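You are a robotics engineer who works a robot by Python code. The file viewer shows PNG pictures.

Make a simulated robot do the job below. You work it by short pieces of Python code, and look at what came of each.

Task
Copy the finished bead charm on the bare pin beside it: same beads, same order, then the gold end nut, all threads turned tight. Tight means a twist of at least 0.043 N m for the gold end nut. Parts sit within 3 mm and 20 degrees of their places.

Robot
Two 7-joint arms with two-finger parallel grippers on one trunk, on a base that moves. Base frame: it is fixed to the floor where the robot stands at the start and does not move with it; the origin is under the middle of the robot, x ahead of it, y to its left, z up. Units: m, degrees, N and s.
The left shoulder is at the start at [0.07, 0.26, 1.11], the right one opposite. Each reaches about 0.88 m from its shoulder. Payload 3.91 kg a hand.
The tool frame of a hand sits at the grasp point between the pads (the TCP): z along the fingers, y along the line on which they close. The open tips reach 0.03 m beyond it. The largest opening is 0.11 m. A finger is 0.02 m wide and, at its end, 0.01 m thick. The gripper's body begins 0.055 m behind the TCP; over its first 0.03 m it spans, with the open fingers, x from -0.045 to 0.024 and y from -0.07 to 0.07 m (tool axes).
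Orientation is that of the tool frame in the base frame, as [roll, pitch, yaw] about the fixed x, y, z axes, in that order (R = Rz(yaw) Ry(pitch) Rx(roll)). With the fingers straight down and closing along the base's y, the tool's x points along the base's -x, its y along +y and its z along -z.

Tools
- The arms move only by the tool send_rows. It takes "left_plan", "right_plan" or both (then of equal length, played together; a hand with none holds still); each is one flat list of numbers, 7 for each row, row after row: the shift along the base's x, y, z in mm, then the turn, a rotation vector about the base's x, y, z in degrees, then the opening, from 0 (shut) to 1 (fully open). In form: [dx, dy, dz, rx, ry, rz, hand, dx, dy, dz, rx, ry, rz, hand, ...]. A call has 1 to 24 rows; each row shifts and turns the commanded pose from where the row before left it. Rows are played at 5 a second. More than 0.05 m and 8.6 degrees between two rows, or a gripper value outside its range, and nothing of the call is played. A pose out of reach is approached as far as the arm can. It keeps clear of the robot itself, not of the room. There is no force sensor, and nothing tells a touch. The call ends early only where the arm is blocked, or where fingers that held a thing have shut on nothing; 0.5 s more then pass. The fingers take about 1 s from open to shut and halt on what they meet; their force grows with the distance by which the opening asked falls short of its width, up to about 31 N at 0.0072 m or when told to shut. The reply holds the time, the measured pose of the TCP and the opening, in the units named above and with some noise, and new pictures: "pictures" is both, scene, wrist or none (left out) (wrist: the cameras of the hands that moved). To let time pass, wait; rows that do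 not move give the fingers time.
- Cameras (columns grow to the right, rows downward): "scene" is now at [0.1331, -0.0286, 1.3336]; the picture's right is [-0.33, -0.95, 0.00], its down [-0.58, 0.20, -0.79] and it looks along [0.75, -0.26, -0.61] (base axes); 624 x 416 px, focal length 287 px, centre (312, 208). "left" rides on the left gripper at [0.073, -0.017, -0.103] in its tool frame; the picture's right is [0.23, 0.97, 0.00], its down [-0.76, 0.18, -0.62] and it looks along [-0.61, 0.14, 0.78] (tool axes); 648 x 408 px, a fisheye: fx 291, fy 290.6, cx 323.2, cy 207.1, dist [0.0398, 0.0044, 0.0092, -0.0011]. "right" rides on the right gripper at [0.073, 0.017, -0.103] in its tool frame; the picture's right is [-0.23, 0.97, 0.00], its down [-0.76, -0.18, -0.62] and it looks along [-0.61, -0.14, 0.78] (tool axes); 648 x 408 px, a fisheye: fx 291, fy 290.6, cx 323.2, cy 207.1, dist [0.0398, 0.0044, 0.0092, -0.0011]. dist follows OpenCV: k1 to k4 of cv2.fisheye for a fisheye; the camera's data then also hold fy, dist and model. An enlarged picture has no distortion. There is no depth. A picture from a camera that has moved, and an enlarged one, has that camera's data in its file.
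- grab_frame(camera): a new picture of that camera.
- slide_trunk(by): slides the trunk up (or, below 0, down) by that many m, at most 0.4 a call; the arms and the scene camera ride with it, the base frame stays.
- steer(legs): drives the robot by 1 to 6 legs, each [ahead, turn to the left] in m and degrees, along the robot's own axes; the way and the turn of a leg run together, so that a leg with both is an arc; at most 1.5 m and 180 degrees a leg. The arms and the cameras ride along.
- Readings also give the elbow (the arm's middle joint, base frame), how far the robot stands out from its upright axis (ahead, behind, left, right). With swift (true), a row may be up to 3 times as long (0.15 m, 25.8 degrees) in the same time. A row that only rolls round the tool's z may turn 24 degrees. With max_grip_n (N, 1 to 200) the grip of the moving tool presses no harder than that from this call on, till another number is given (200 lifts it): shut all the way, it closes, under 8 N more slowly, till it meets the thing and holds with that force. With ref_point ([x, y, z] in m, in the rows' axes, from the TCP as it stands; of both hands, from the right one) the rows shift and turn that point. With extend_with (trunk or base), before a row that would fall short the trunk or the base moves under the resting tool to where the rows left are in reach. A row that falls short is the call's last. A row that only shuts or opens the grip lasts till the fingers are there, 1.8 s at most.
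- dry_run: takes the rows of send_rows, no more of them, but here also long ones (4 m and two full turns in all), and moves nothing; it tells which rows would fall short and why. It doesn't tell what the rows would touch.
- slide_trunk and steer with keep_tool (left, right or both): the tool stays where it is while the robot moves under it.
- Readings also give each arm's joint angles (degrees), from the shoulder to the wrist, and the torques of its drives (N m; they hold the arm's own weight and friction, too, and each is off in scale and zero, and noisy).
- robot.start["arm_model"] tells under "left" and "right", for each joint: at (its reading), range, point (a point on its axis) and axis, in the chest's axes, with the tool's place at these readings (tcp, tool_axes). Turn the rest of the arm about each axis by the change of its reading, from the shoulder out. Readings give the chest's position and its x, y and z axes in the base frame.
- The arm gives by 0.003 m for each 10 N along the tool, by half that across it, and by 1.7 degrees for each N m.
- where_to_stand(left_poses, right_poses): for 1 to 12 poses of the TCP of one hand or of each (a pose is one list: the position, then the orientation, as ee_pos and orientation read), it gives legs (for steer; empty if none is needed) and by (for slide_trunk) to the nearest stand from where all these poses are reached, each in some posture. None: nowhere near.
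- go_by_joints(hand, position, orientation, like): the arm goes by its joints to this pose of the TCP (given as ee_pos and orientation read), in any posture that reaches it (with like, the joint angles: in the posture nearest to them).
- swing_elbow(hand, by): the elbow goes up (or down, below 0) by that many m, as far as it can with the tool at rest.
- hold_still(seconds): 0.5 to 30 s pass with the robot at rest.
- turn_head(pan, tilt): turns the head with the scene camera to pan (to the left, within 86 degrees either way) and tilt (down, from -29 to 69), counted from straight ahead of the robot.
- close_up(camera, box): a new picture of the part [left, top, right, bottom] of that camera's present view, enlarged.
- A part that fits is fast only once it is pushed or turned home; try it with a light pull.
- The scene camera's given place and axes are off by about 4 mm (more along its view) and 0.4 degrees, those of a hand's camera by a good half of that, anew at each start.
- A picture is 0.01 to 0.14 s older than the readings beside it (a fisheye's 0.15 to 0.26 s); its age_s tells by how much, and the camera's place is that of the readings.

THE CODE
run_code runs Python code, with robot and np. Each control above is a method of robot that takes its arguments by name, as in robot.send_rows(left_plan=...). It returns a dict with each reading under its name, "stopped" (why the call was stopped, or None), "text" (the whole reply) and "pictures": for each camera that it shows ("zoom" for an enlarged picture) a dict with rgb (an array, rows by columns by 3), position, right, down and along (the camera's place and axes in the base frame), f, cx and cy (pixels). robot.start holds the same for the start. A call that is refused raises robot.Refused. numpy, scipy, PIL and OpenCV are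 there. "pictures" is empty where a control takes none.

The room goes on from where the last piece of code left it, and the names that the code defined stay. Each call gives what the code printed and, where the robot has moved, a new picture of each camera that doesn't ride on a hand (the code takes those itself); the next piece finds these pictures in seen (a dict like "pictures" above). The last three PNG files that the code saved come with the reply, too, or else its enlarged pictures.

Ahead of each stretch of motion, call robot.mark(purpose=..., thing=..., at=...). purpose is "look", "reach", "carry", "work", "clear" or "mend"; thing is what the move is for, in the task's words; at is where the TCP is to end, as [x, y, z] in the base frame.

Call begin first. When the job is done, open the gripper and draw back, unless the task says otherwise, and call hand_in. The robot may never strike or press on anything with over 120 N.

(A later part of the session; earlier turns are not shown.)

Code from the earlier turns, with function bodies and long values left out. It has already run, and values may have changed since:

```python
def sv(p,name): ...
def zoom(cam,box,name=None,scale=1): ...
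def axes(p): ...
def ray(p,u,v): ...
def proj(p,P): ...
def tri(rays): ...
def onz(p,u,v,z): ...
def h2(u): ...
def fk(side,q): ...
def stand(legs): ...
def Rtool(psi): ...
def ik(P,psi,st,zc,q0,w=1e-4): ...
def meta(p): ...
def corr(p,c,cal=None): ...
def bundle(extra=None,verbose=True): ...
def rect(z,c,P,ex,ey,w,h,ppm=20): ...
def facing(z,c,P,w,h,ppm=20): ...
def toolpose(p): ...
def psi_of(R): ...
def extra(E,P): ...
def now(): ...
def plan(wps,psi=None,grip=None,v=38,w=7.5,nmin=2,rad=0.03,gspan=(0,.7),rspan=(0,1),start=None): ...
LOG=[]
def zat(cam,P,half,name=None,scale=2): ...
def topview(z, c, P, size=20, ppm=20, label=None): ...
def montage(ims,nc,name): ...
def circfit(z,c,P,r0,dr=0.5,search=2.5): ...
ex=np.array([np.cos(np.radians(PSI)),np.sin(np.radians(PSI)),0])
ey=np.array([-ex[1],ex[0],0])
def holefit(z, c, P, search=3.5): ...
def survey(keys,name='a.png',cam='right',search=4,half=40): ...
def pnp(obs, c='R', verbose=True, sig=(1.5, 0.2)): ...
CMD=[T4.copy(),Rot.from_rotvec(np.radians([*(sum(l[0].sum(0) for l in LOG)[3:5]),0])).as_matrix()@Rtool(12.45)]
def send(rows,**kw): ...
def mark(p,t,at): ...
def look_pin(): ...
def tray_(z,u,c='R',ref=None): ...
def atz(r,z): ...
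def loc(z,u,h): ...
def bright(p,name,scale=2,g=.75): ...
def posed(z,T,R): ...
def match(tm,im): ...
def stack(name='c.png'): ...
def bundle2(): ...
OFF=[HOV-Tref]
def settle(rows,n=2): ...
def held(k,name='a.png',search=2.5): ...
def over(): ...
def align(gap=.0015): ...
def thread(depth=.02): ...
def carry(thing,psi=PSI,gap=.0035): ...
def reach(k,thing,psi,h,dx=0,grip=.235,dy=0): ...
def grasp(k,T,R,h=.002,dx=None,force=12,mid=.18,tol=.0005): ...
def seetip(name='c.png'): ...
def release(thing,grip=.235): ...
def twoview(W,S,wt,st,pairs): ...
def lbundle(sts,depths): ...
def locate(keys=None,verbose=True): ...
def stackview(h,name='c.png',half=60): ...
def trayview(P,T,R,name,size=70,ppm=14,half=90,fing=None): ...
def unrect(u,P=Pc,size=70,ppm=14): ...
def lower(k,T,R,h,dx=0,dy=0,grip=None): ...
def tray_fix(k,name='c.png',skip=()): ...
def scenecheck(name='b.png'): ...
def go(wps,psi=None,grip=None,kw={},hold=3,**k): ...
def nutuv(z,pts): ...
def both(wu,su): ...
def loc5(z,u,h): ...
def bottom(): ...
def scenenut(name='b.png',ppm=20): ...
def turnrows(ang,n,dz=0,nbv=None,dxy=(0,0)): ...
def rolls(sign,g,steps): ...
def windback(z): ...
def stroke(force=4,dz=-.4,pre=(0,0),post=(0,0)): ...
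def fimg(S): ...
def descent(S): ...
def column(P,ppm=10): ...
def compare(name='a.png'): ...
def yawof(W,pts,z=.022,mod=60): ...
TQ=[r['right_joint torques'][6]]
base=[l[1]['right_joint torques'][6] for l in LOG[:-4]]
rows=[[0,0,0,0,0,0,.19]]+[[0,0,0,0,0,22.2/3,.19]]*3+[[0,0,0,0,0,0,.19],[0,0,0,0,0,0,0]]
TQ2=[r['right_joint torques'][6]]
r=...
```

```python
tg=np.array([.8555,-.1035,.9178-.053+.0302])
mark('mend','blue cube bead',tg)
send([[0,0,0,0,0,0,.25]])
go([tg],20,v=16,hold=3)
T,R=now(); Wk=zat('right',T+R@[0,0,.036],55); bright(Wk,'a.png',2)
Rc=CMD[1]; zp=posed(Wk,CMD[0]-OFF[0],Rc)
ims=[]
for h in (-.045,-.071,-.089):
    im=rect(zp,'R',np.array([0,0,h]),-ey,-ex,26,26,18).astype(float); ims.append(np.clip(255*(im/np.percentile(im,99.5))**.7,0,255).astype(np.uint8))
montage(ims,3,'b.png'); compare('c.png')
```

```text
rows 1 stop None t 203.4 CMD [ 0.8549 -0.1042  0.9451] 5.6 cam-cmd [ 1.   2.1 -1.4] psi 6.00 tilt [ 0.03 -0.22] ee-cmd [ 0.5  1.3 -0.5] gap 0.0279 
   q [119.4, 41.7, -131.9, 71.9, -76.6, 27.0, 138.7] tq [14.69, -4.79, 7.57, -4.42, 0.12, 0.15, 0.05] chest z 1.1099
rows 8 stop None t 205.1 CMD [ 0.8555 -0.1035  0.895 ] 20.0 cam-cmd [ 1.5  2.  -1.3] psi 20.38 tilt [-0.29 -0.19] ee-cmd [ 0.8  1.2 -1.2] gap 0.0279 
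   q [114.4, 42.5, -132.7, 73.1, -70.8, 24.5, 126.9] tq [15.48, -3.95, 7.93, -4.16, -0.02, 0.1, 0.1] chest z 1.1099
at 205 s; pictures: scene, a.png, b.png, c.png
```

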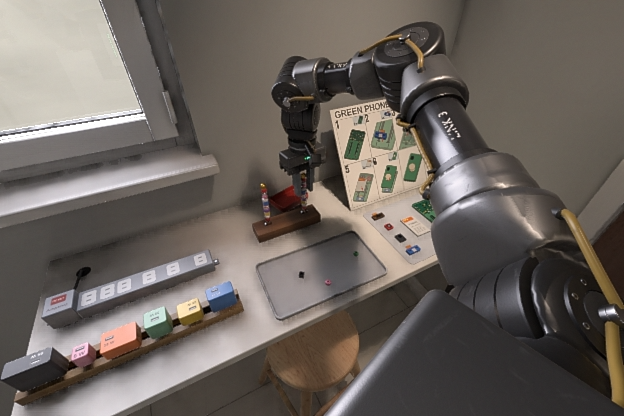

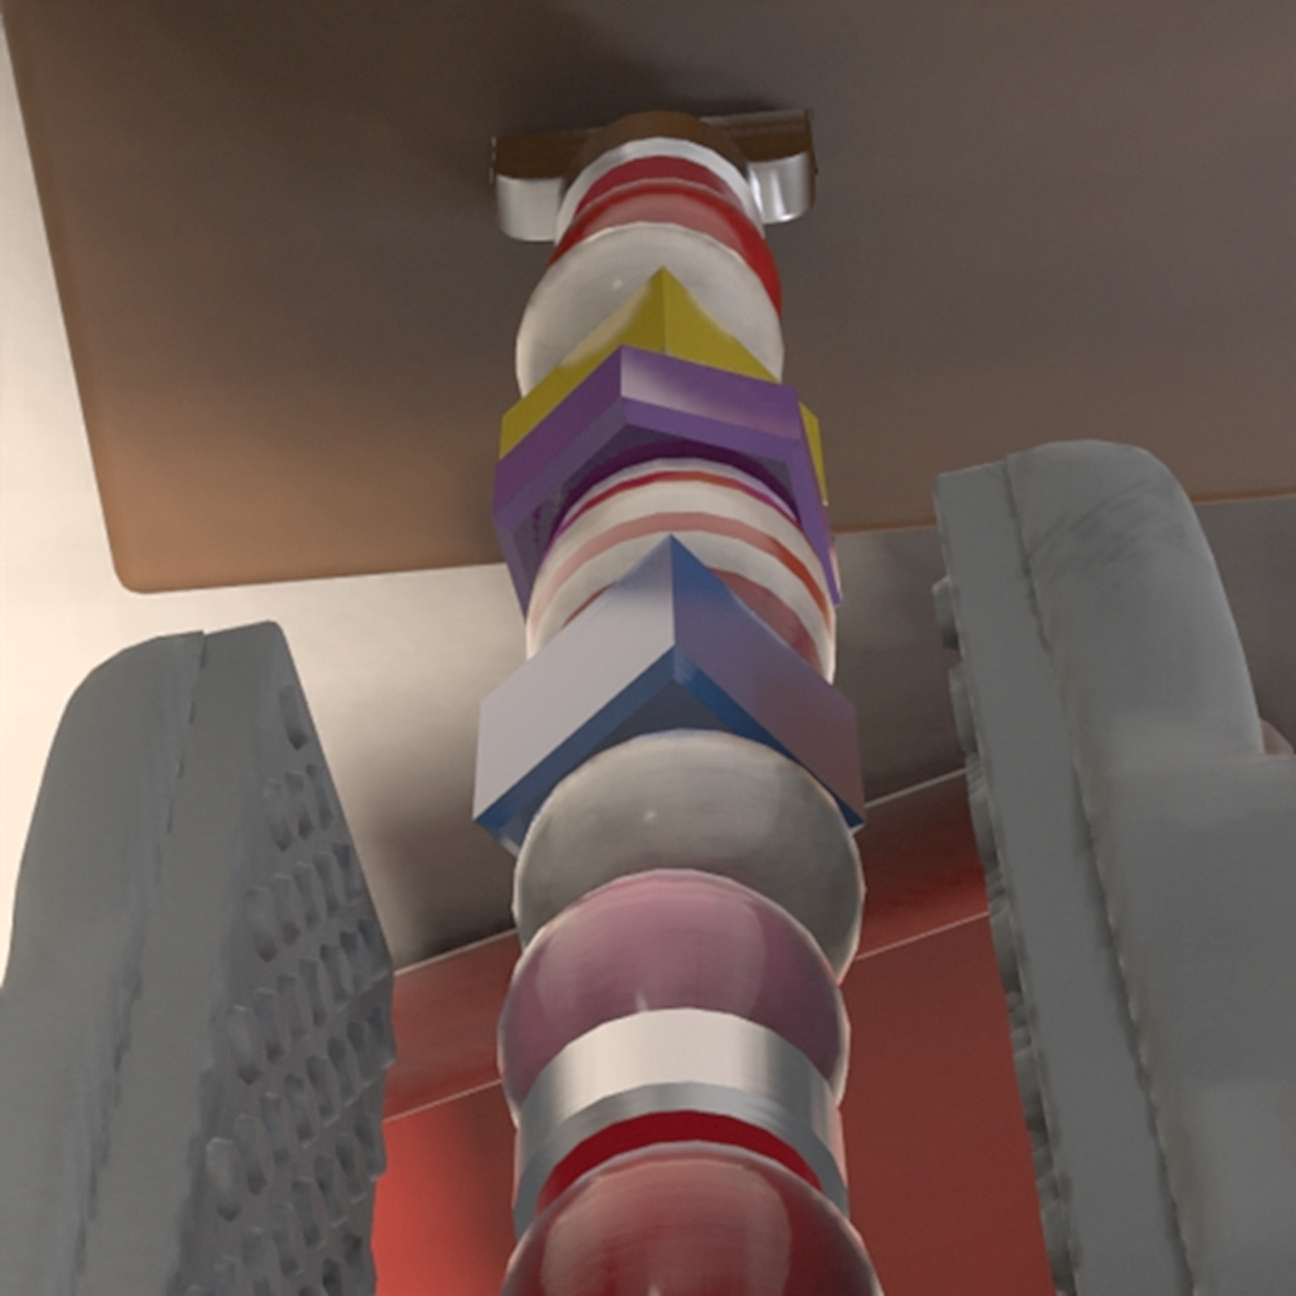

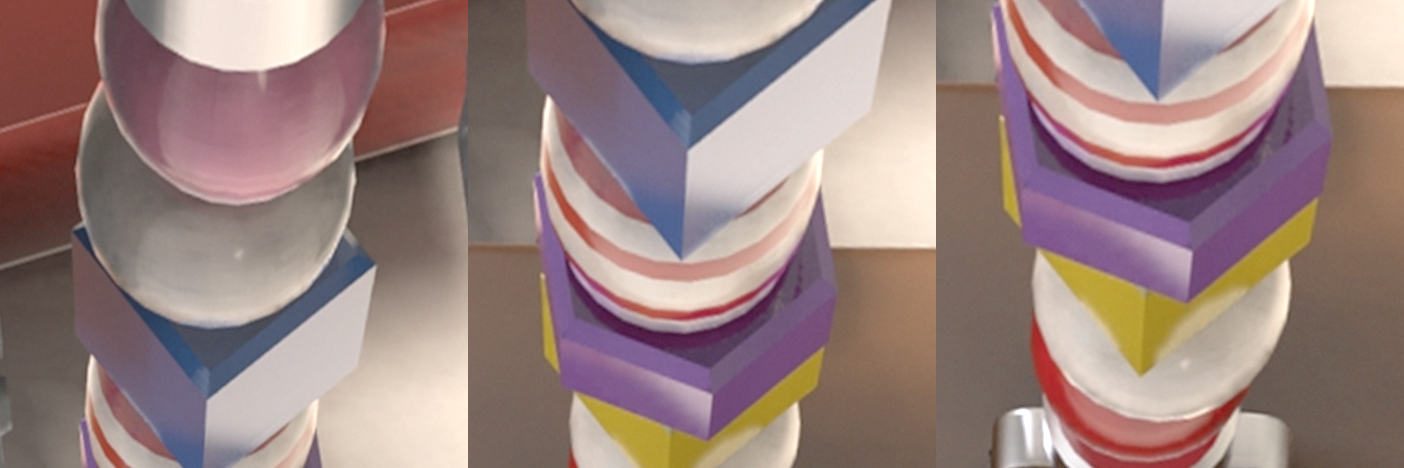

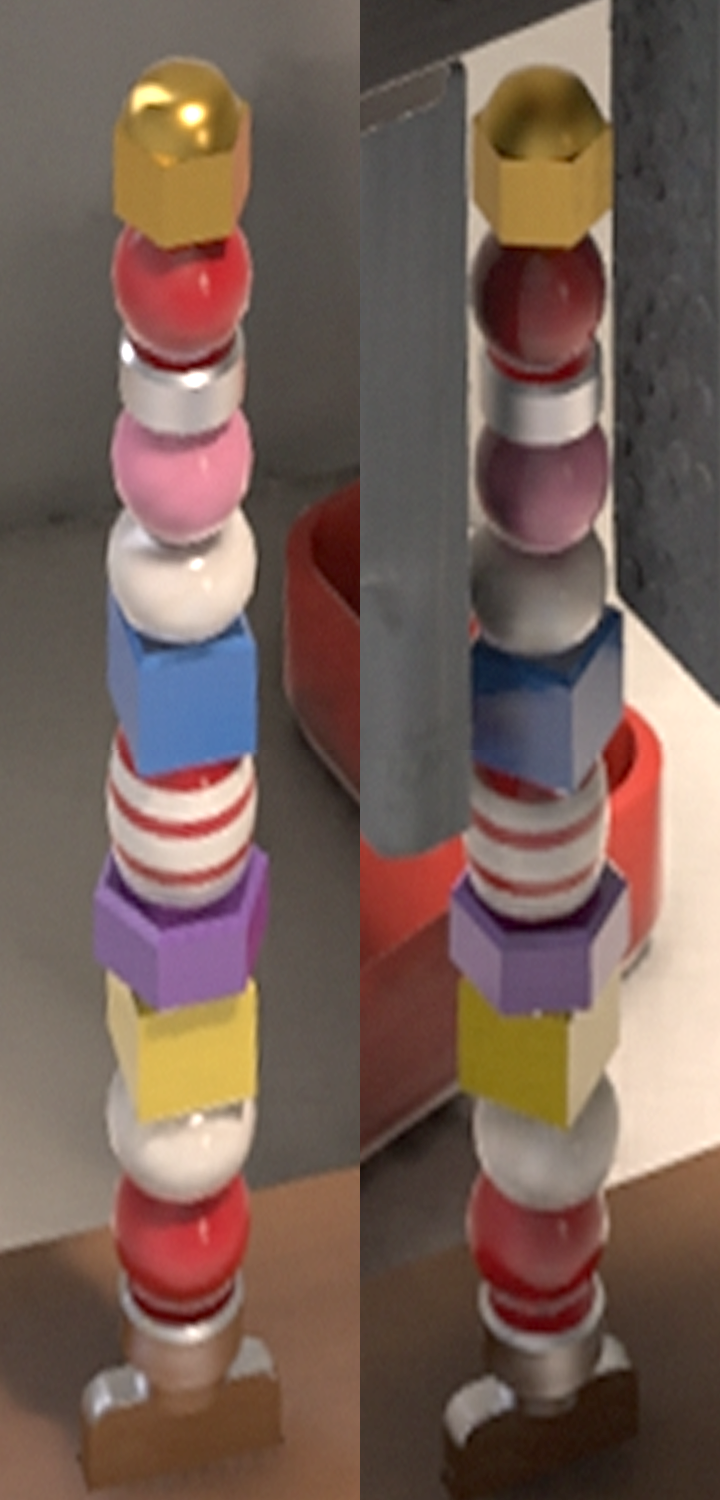

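```python
def beadview():
    T,R=now(); Wk=zat('right',T+R@[0,0,.036],55); bright(Wk,'a.png',1); zp=posed(Wk,CMD[0]-OFF[0],CMD[1]); ims=[]
    for h in (-.045,-.071,-.089):
        im=rect(zp,'R',np.array([0,0,h]),-ey,-ex,26,26,18).astype(float); ims.append(np.clip(255*(im/np.percentile(im,99.5))**.7,0,255).astype(np.uint8))
    montage(ims,3,'b.png'); compare('c.png')
send([[0,0,0,0,0,0,0],[0,.2,-.3,0,0,-3,0]]+[[0,0,0,0,0,-5,0]]*7+[[0,0,0,0,0,0,0]]*2,max_grip_n=4)
beadview()
```

```text
rows 11 stop None t 208.3 CMD [ 0.8555 -0.1033  0.8947] -18.0 cam-cmd [ 1.7  3.6 -0.7] psi -17.73 tilt [ 0.05 -0.12] ee-cmd [ 0.3  2.9 -0.6] gap 0.0166 
   q [112.1, 43.8, -126.7, 72.4, -74.7, 21.3, 163.4] tq [14.42, -2.84, 8.38, -3.07, 0.14, 0.09, 0.09] chest z 1.1103
at 208 s; pictures: scene, a.png, b.png, c.png
```

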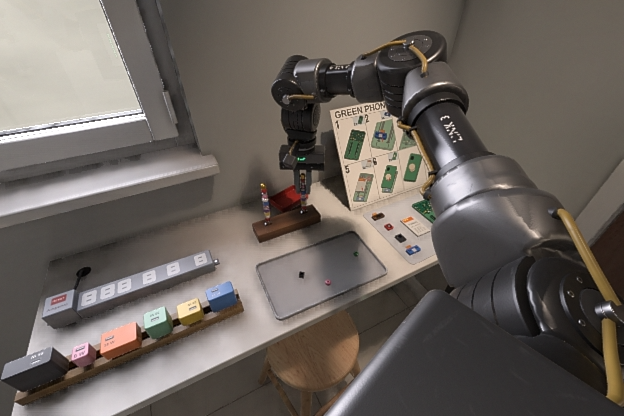

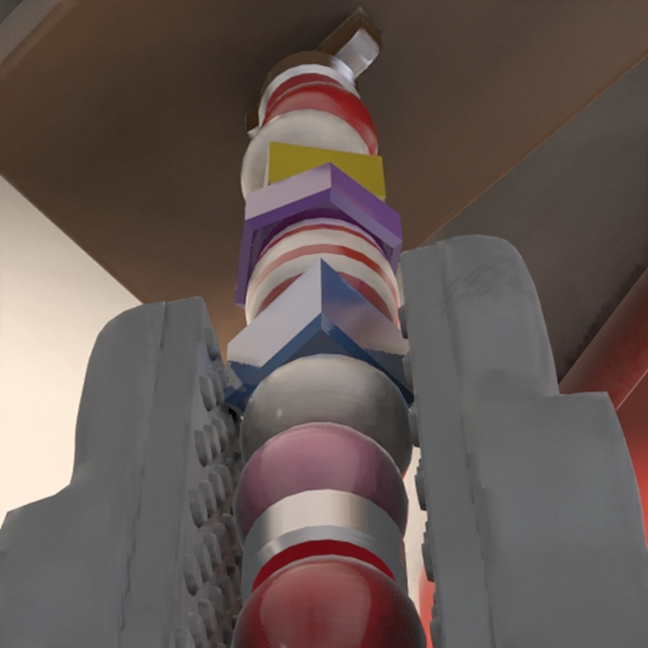

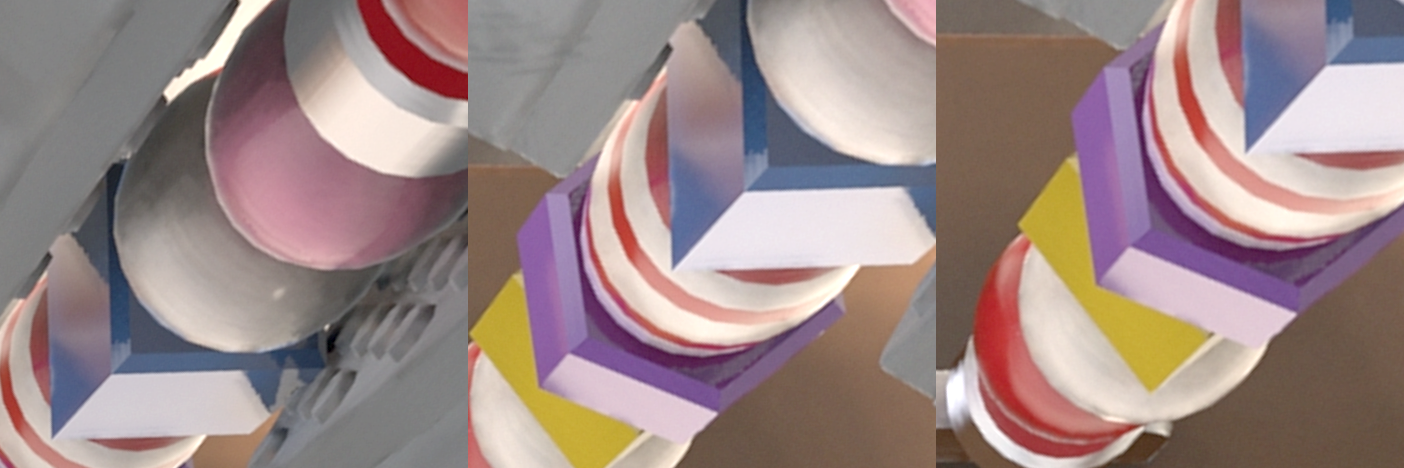

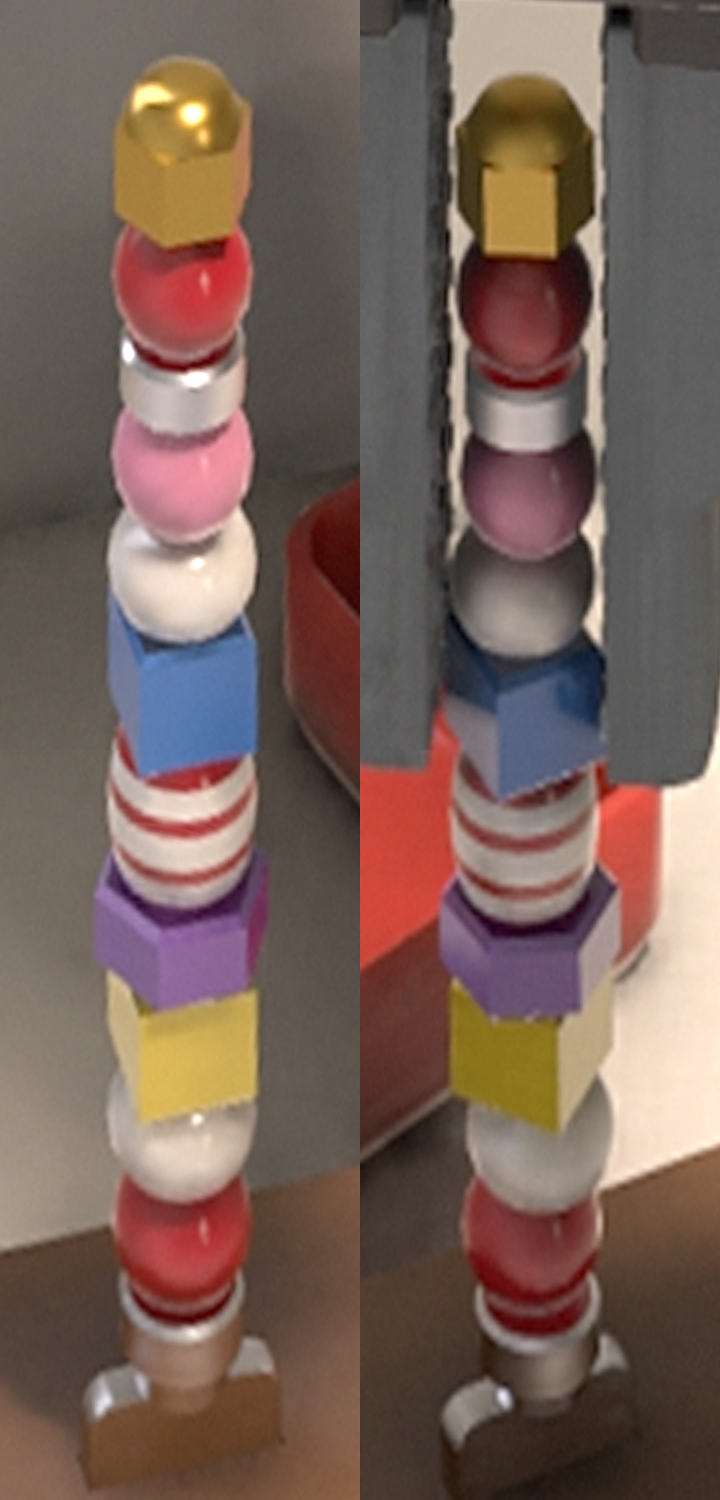

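```python
send([[0,-.2,.1,0,0,7.6,0]]*2+[[0,0,0,0,0,7.6,0]]*3+[[0,0,-.9,0,0,0,0]]*2+[[0,0,0,0,0,-4.75,0]]*8+[[0,0,0,0,0,0,0]]*2,max_grip_n=6)
beadview()
```

```text
rows 17 stop None t 211.8 CMD [ 0.8555 -0.1037  0.8931] -18.0 cam-cmd [0.3 1.7 1.1] psi -17.63 tilt [0.09 0.11] ee-cmd [1.1 2.  0.8] gap 0.0166 
   q [111.6, 44.2, -125.4, 71.9, -75.6, 20.8, 162.5] tq [13.83, -2.48, 7.53, -2.51, 0.04, 0.05, 0.13] chest z 1.1099
at 212 s; pictures: scene, a.png, b.png, c.png
```

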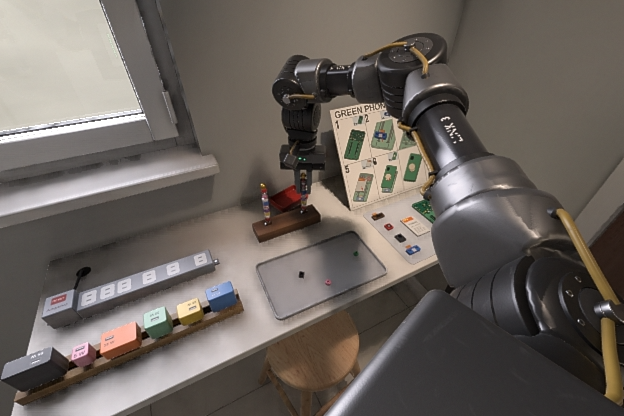

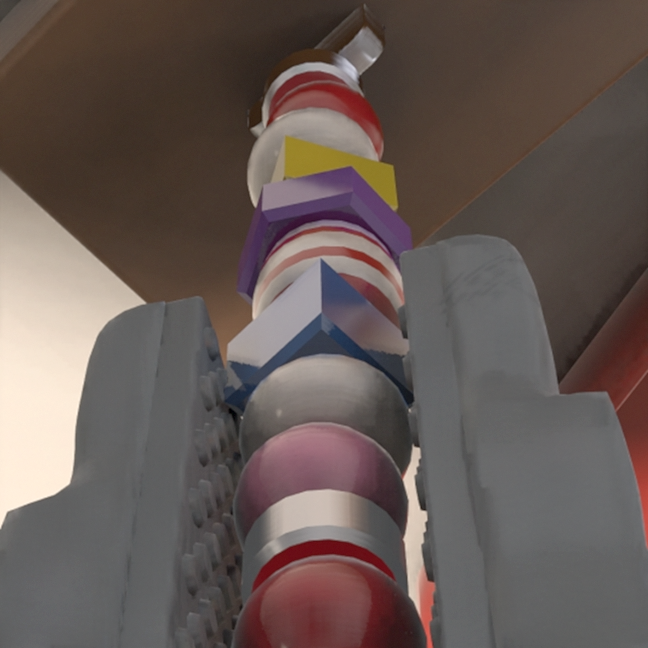

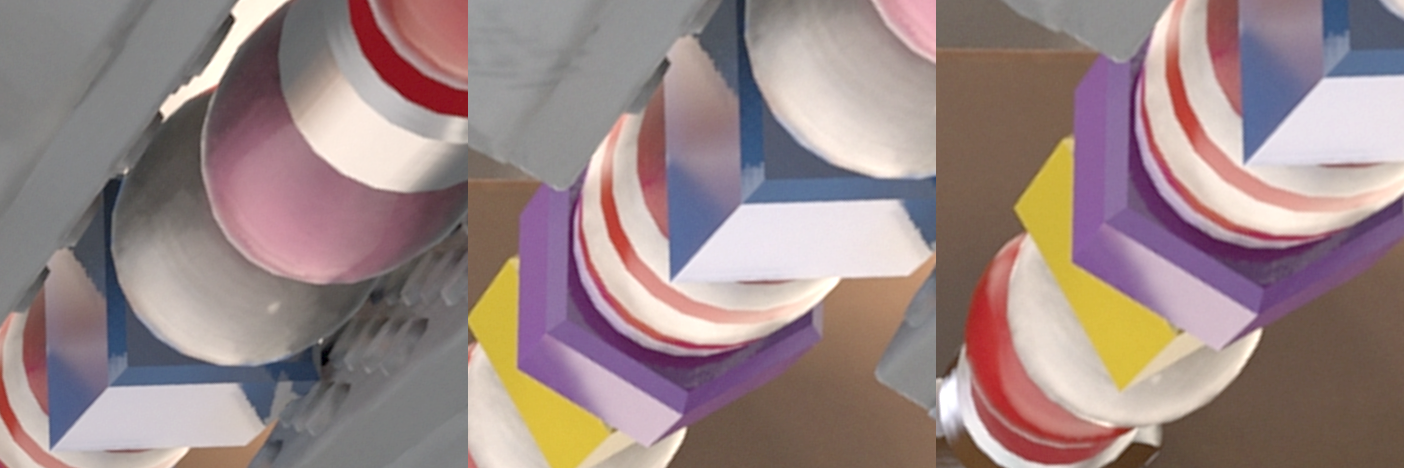

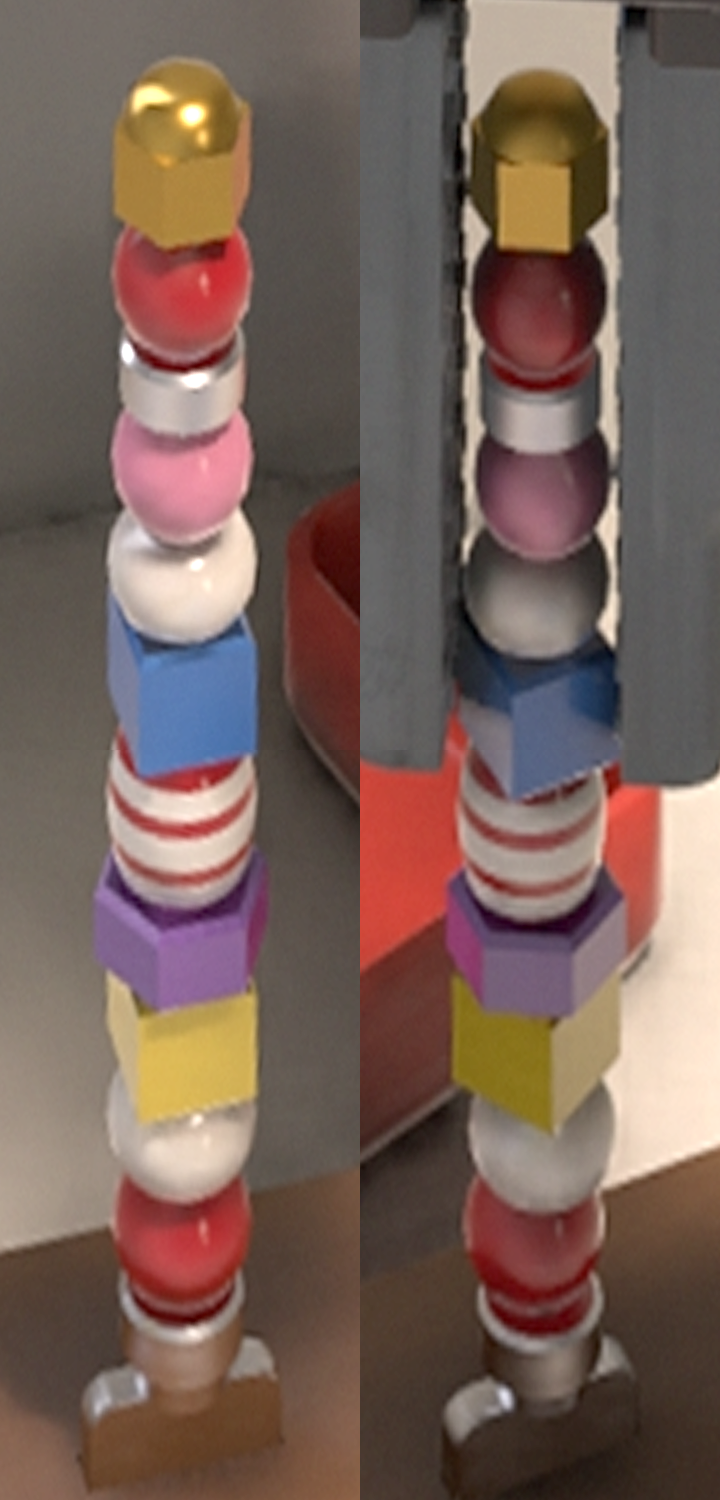

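```python
send([[0,0,1.4,0,0,0,0]]*2+[[0,0,.1,0,0,7.5,0]]*4+[[0,0,0,0,0,0,0]]*2)
beadview()
```

```text
rows 8 stop None t 213.5 CMD [ 0.8555 -0.1037  0.8963] 12.0 cam-cmd [ 1.5  1.8 -1.1] psi 12.61 tilt [-0.12  0.07] ee-cmd [ 1.8  0.4 -1.3] gap 0.0166 
   q [113.8, 43.1, -130.7, 72.9, -72.2, 23.5, 134.0] tq [14.49, -4.0, 8.13, -3.71, 0.04, 0.05, 0.12] chest z 1.111
at 214 s; pictures: scene, a.png, b.png, c.png
```

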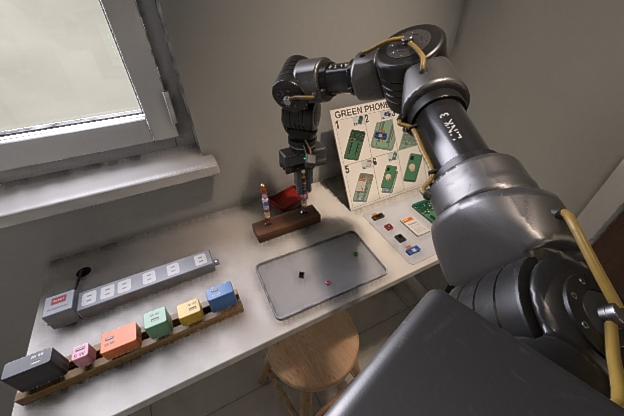

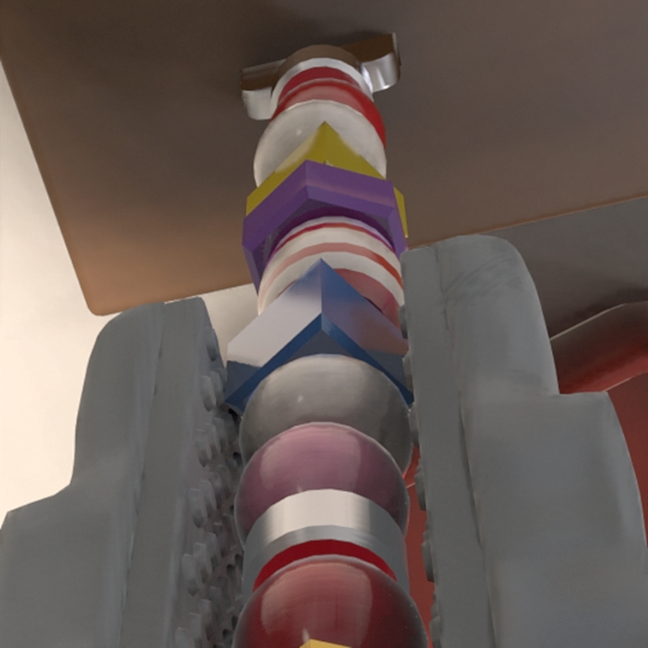

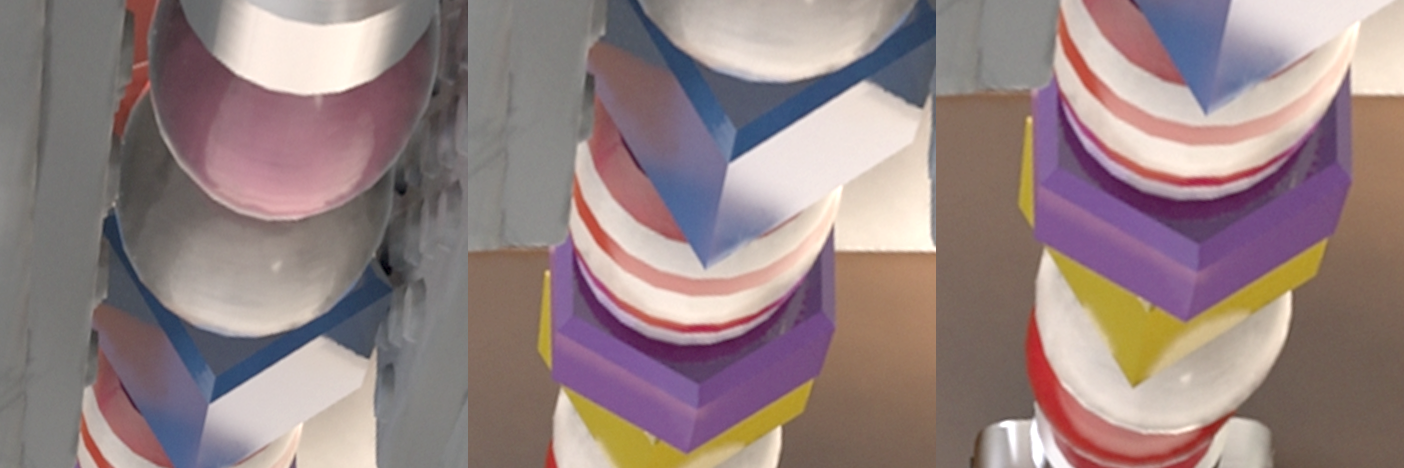

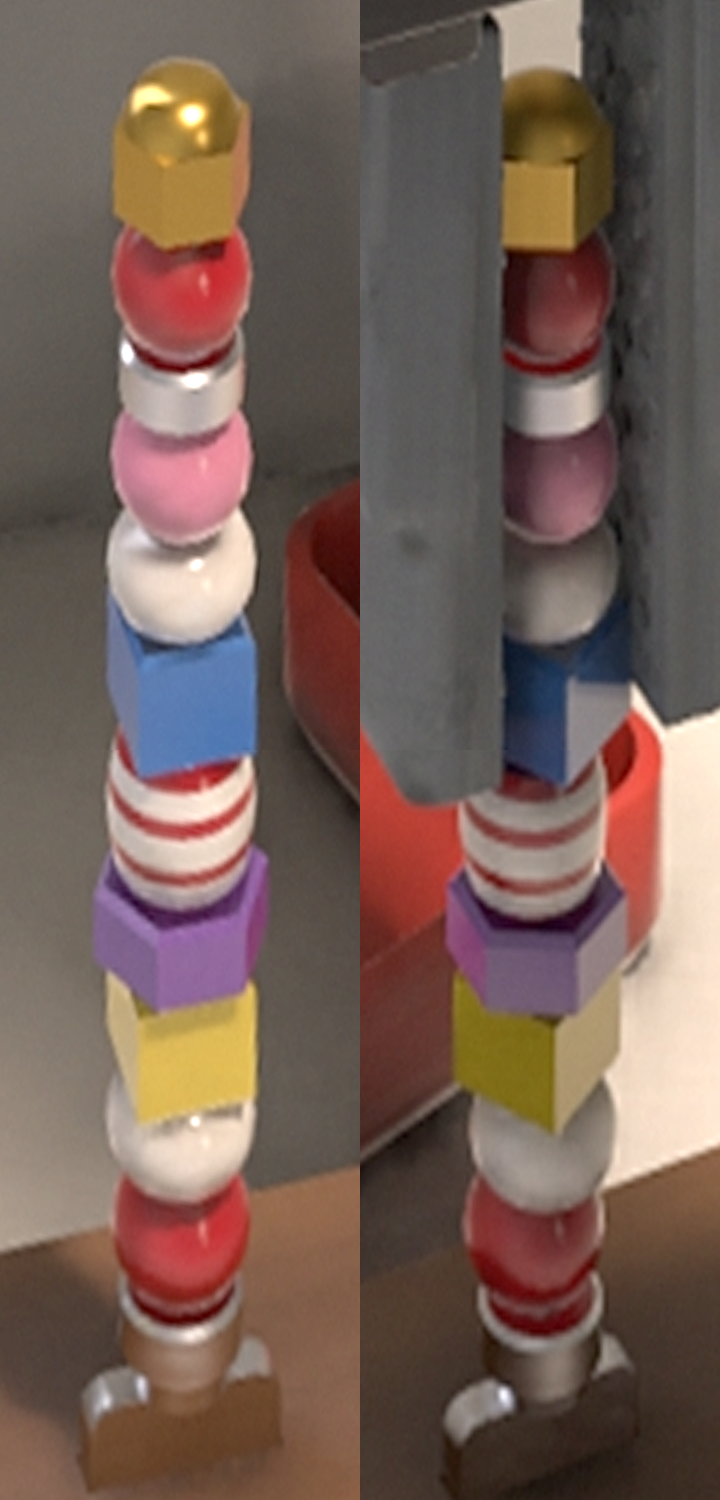

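```python
send([[0,.1,-1.6,0,0,0,0],[0,0,-1.5,0,0,0,0],[0,0,0,0,0,0,0]]+[[0,0,0,0,0,-5.1,0]]*6+[[0,0,0,0,0,0,0]]*2)
beadview()
```

```text
rows 11 stop None t 215.9 CMD [ 0.8555 -0.1036  0.8932] -18.6 cam-cmd [1.2 3.1 0.5] psi -18.31 tilt [0.23 0.18] ee-cmd [0.8 2.7 1.4] gap 0.0166 
   q [111.9, 44.1, -125.9, 72.3, -75.2, 20.9, 163.6] tq [13.89, -3.48, 7.44, -3.21, 0.11, 0.2, 0.04] chest z 1.108
at 216 s; pictures: scene, a.png, b.png, c.png
```

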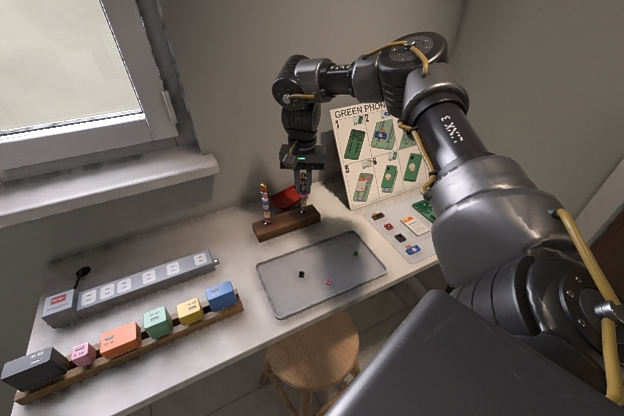

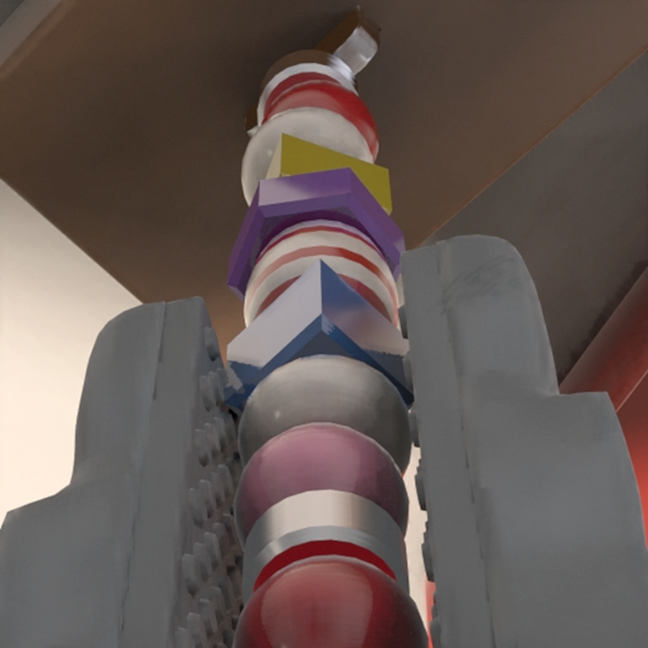

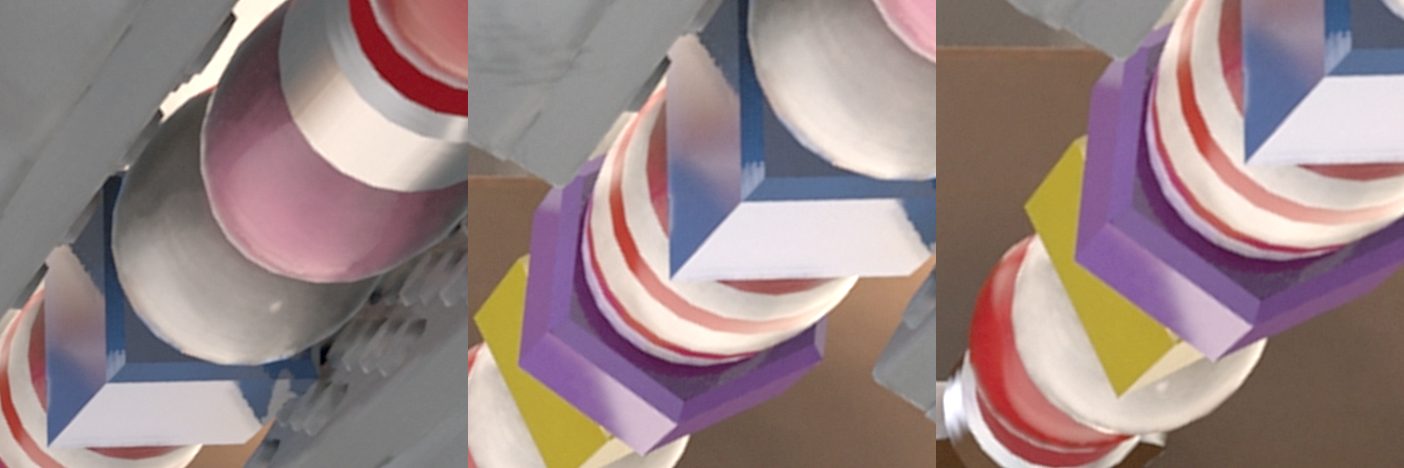

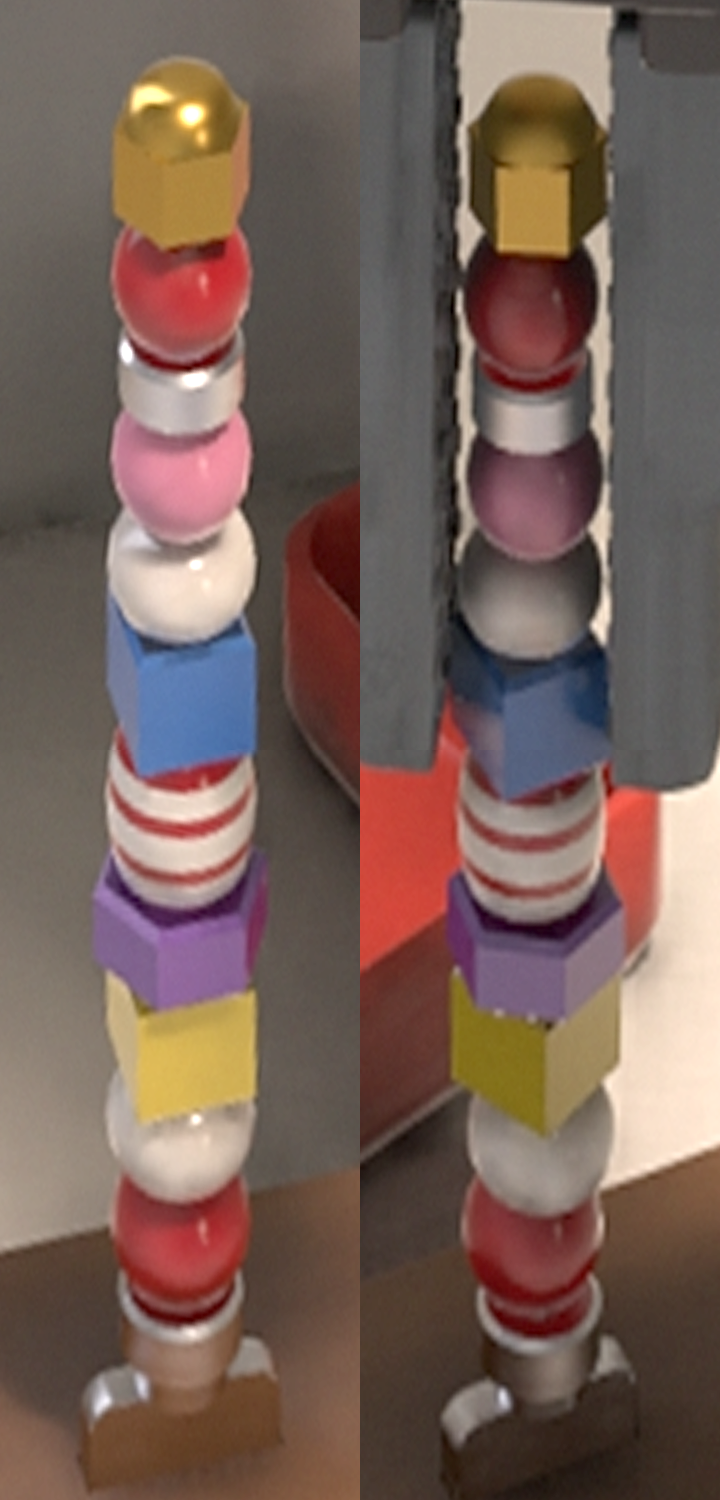

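```python
print(CMD)
beadview()
```

```text
[array([ 0.8555, -0.1036,  0.8932]), array([[-0.9478,  0.319 ,  0.    ],
       [ 0.319 ,  0.9478,  0.    ],
       [ 0.    ,  0.    , -1.    ]])]
at 216 s; pictures: a.png, b.png, c.png
```

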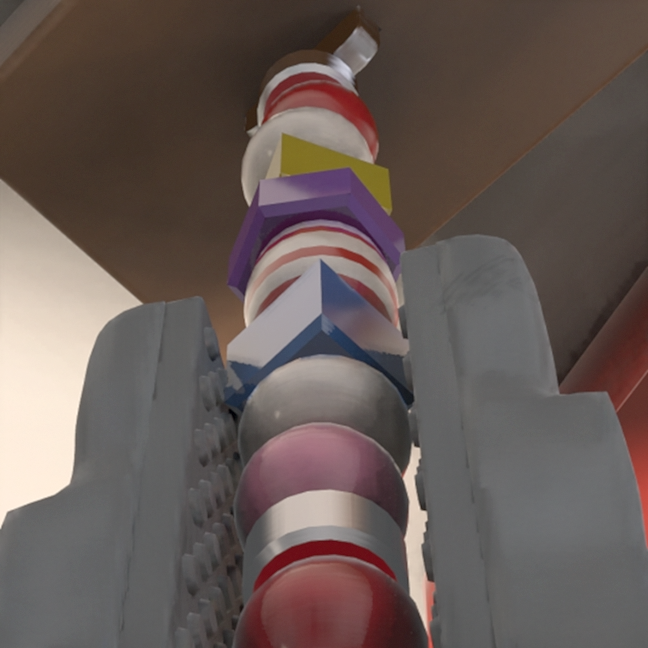

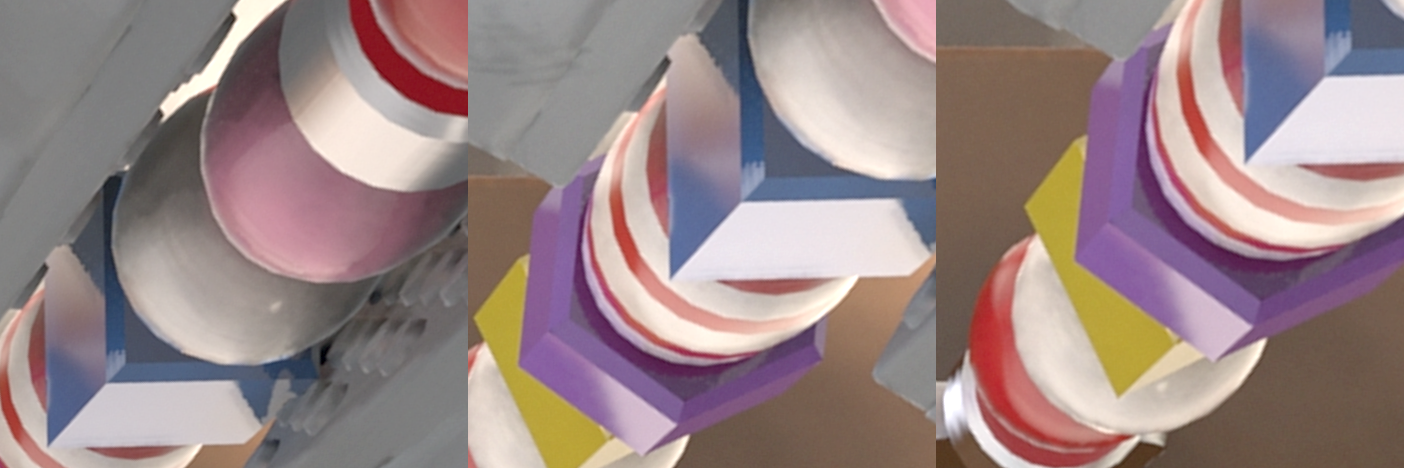

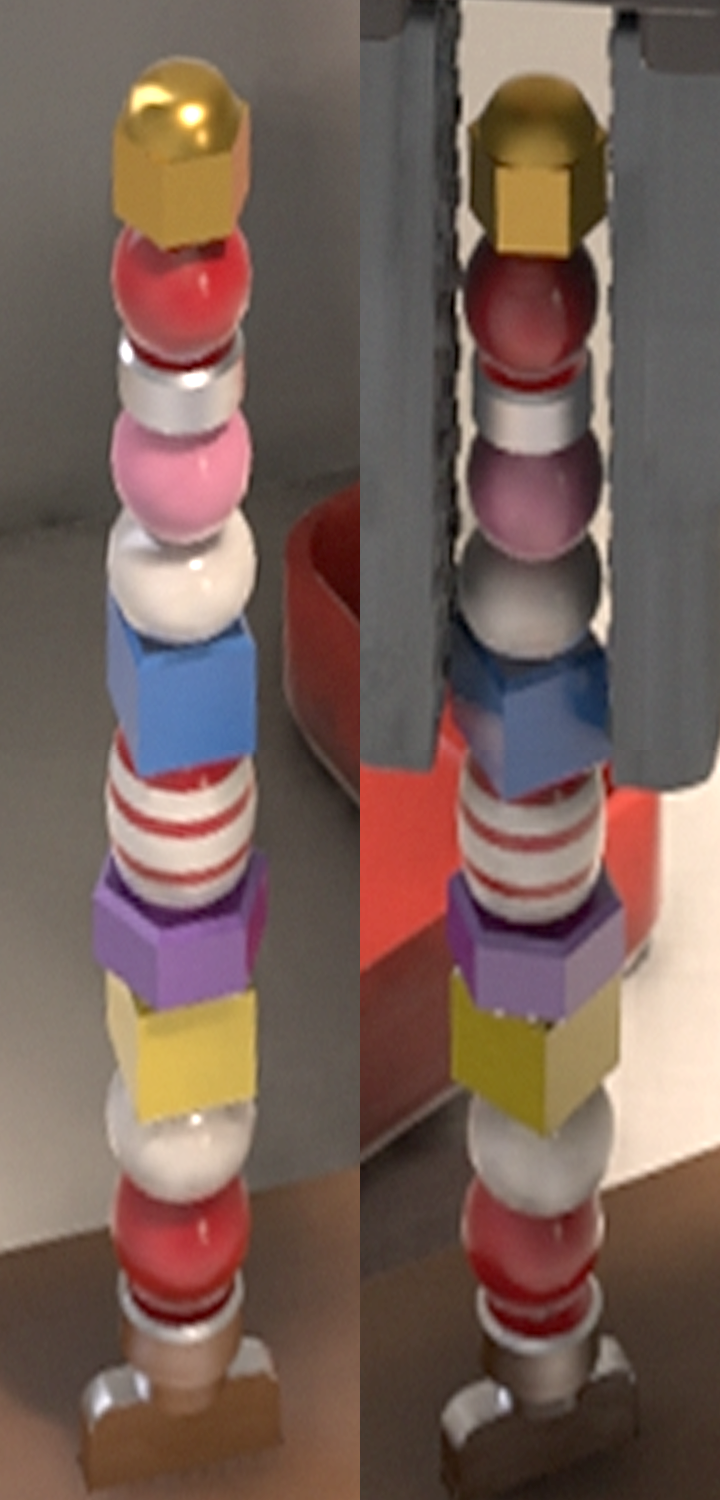

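```python
mark('mend','purple hex bead and yellow cube bead',[0.8555,-0.1036,0.8932])
rows=[[0,0,3.1,0,0,0,0],[0,0,0,0,0,6,0]]+[[0,0,0,0,0,a,0] for a in (16,22,22,16,8)]+[[0,0,-1.8,0,0,0,0],[0,0,-1.4,0,0,0,0]]+[[0,0,0,0,0,-a,0] for a in (4,10,14,17,17,14,10,4)]
r=send(settle(np.array(rows,float),2))
beadview()
```

```text
rows 19 stop None t 219.9 CMD [ 0.8555 -0.1036  0.8931] -18.6 cam-cmd [ 1.8  2.8 -0.6] psi -18.35 tilt [-0.09  0.01] ee-cmd [0.8 1.  1. ] gap 0.0166 
   q [109.3, 44.9, -120.5, 70.6, -78.8, 18.4, 161.5] tq [14.2, -2.29, 7.47, -2.68, -0.01, 0.16, 0.07] chest z 1.1093
at 220 s; pictures: scene, a.png, b.png, c.png
```

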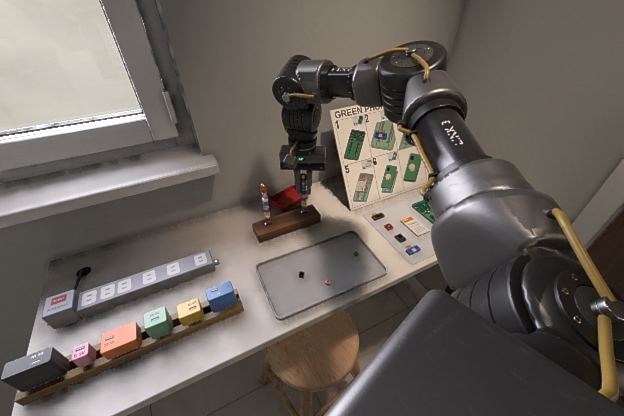

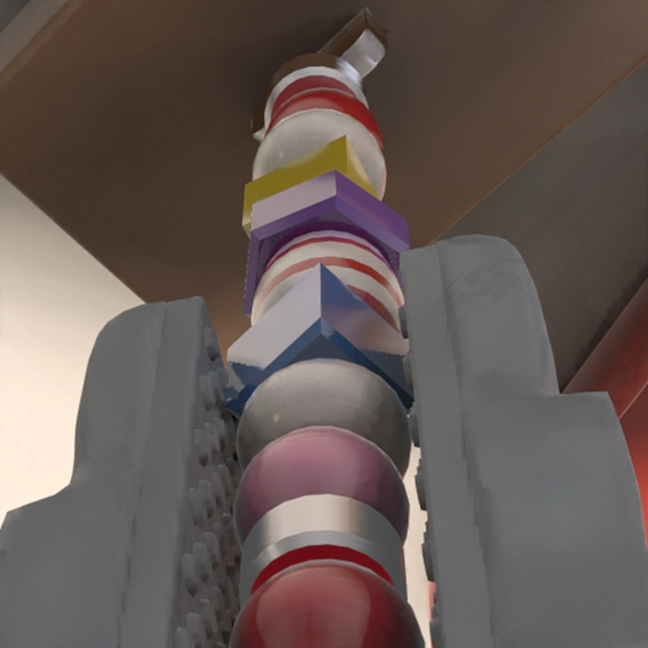

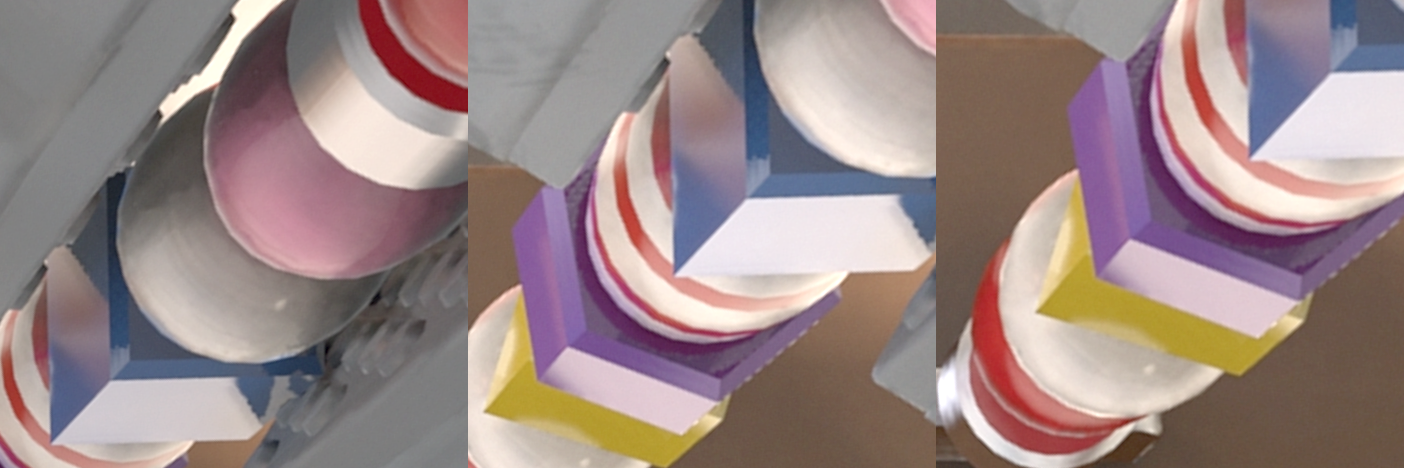

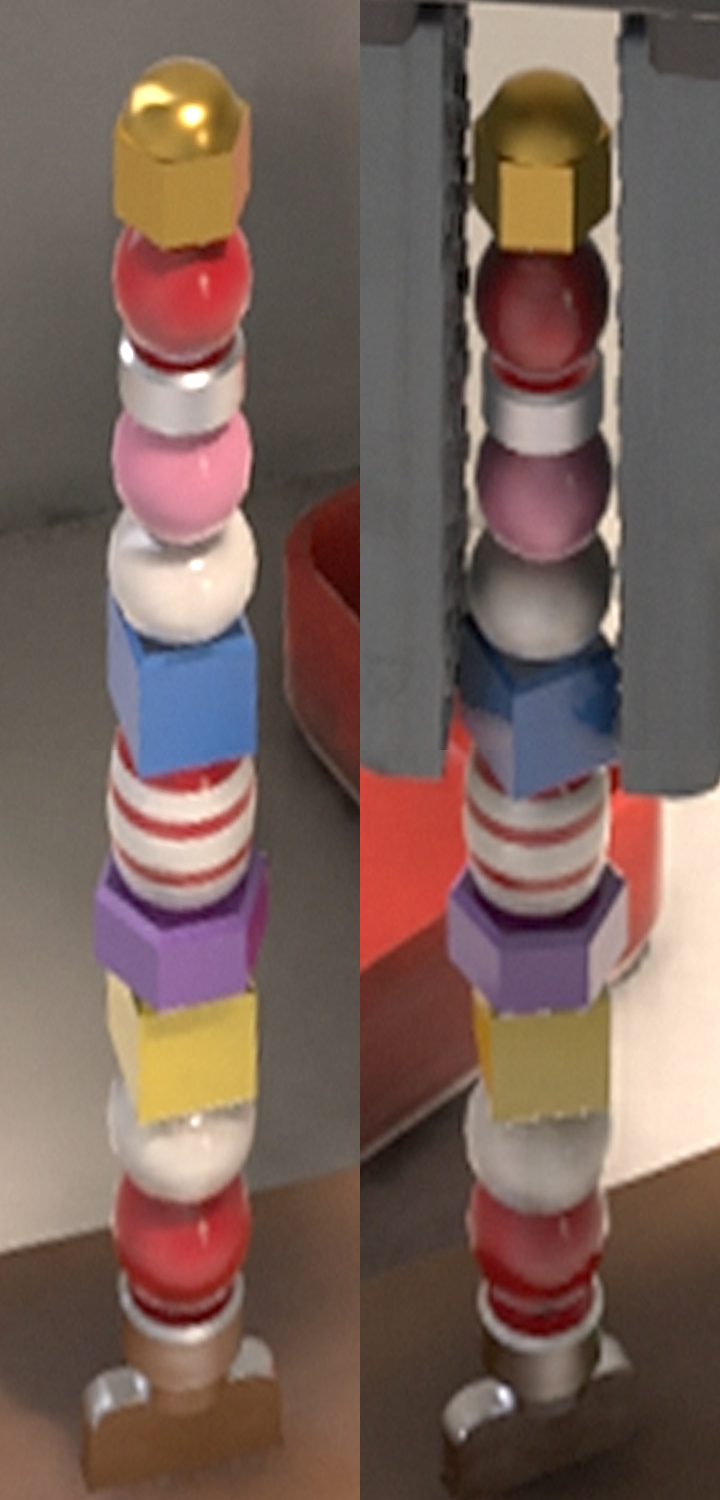

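```python
rows=[[0,0,0,0,0,a,0] for a in (5,11,12,8,3)]
r=send(settle(np.array(rows,float),2))
beadview()
```

```text
rows 7 stop None t 221.6 CMD [ 0.8555 -0.1036  0.8931] 20.4 cam-cmd [ 1.5  3.4 -1.1] psi 20.77 tilt [-0.23 -0.03] ee-cmd [0.5 1.9 0.3] gap 0.0143 
   q [111.9, 43.8, -126.8, 72.2, -74.6, 21.5, 124.7] tq [14.9, -2.97, 8.19, -3.72, 0.04, 0.18, 0.11] chest z 1.1092
at 222 s; pictures: scene, a.png, b.png, c.png
```

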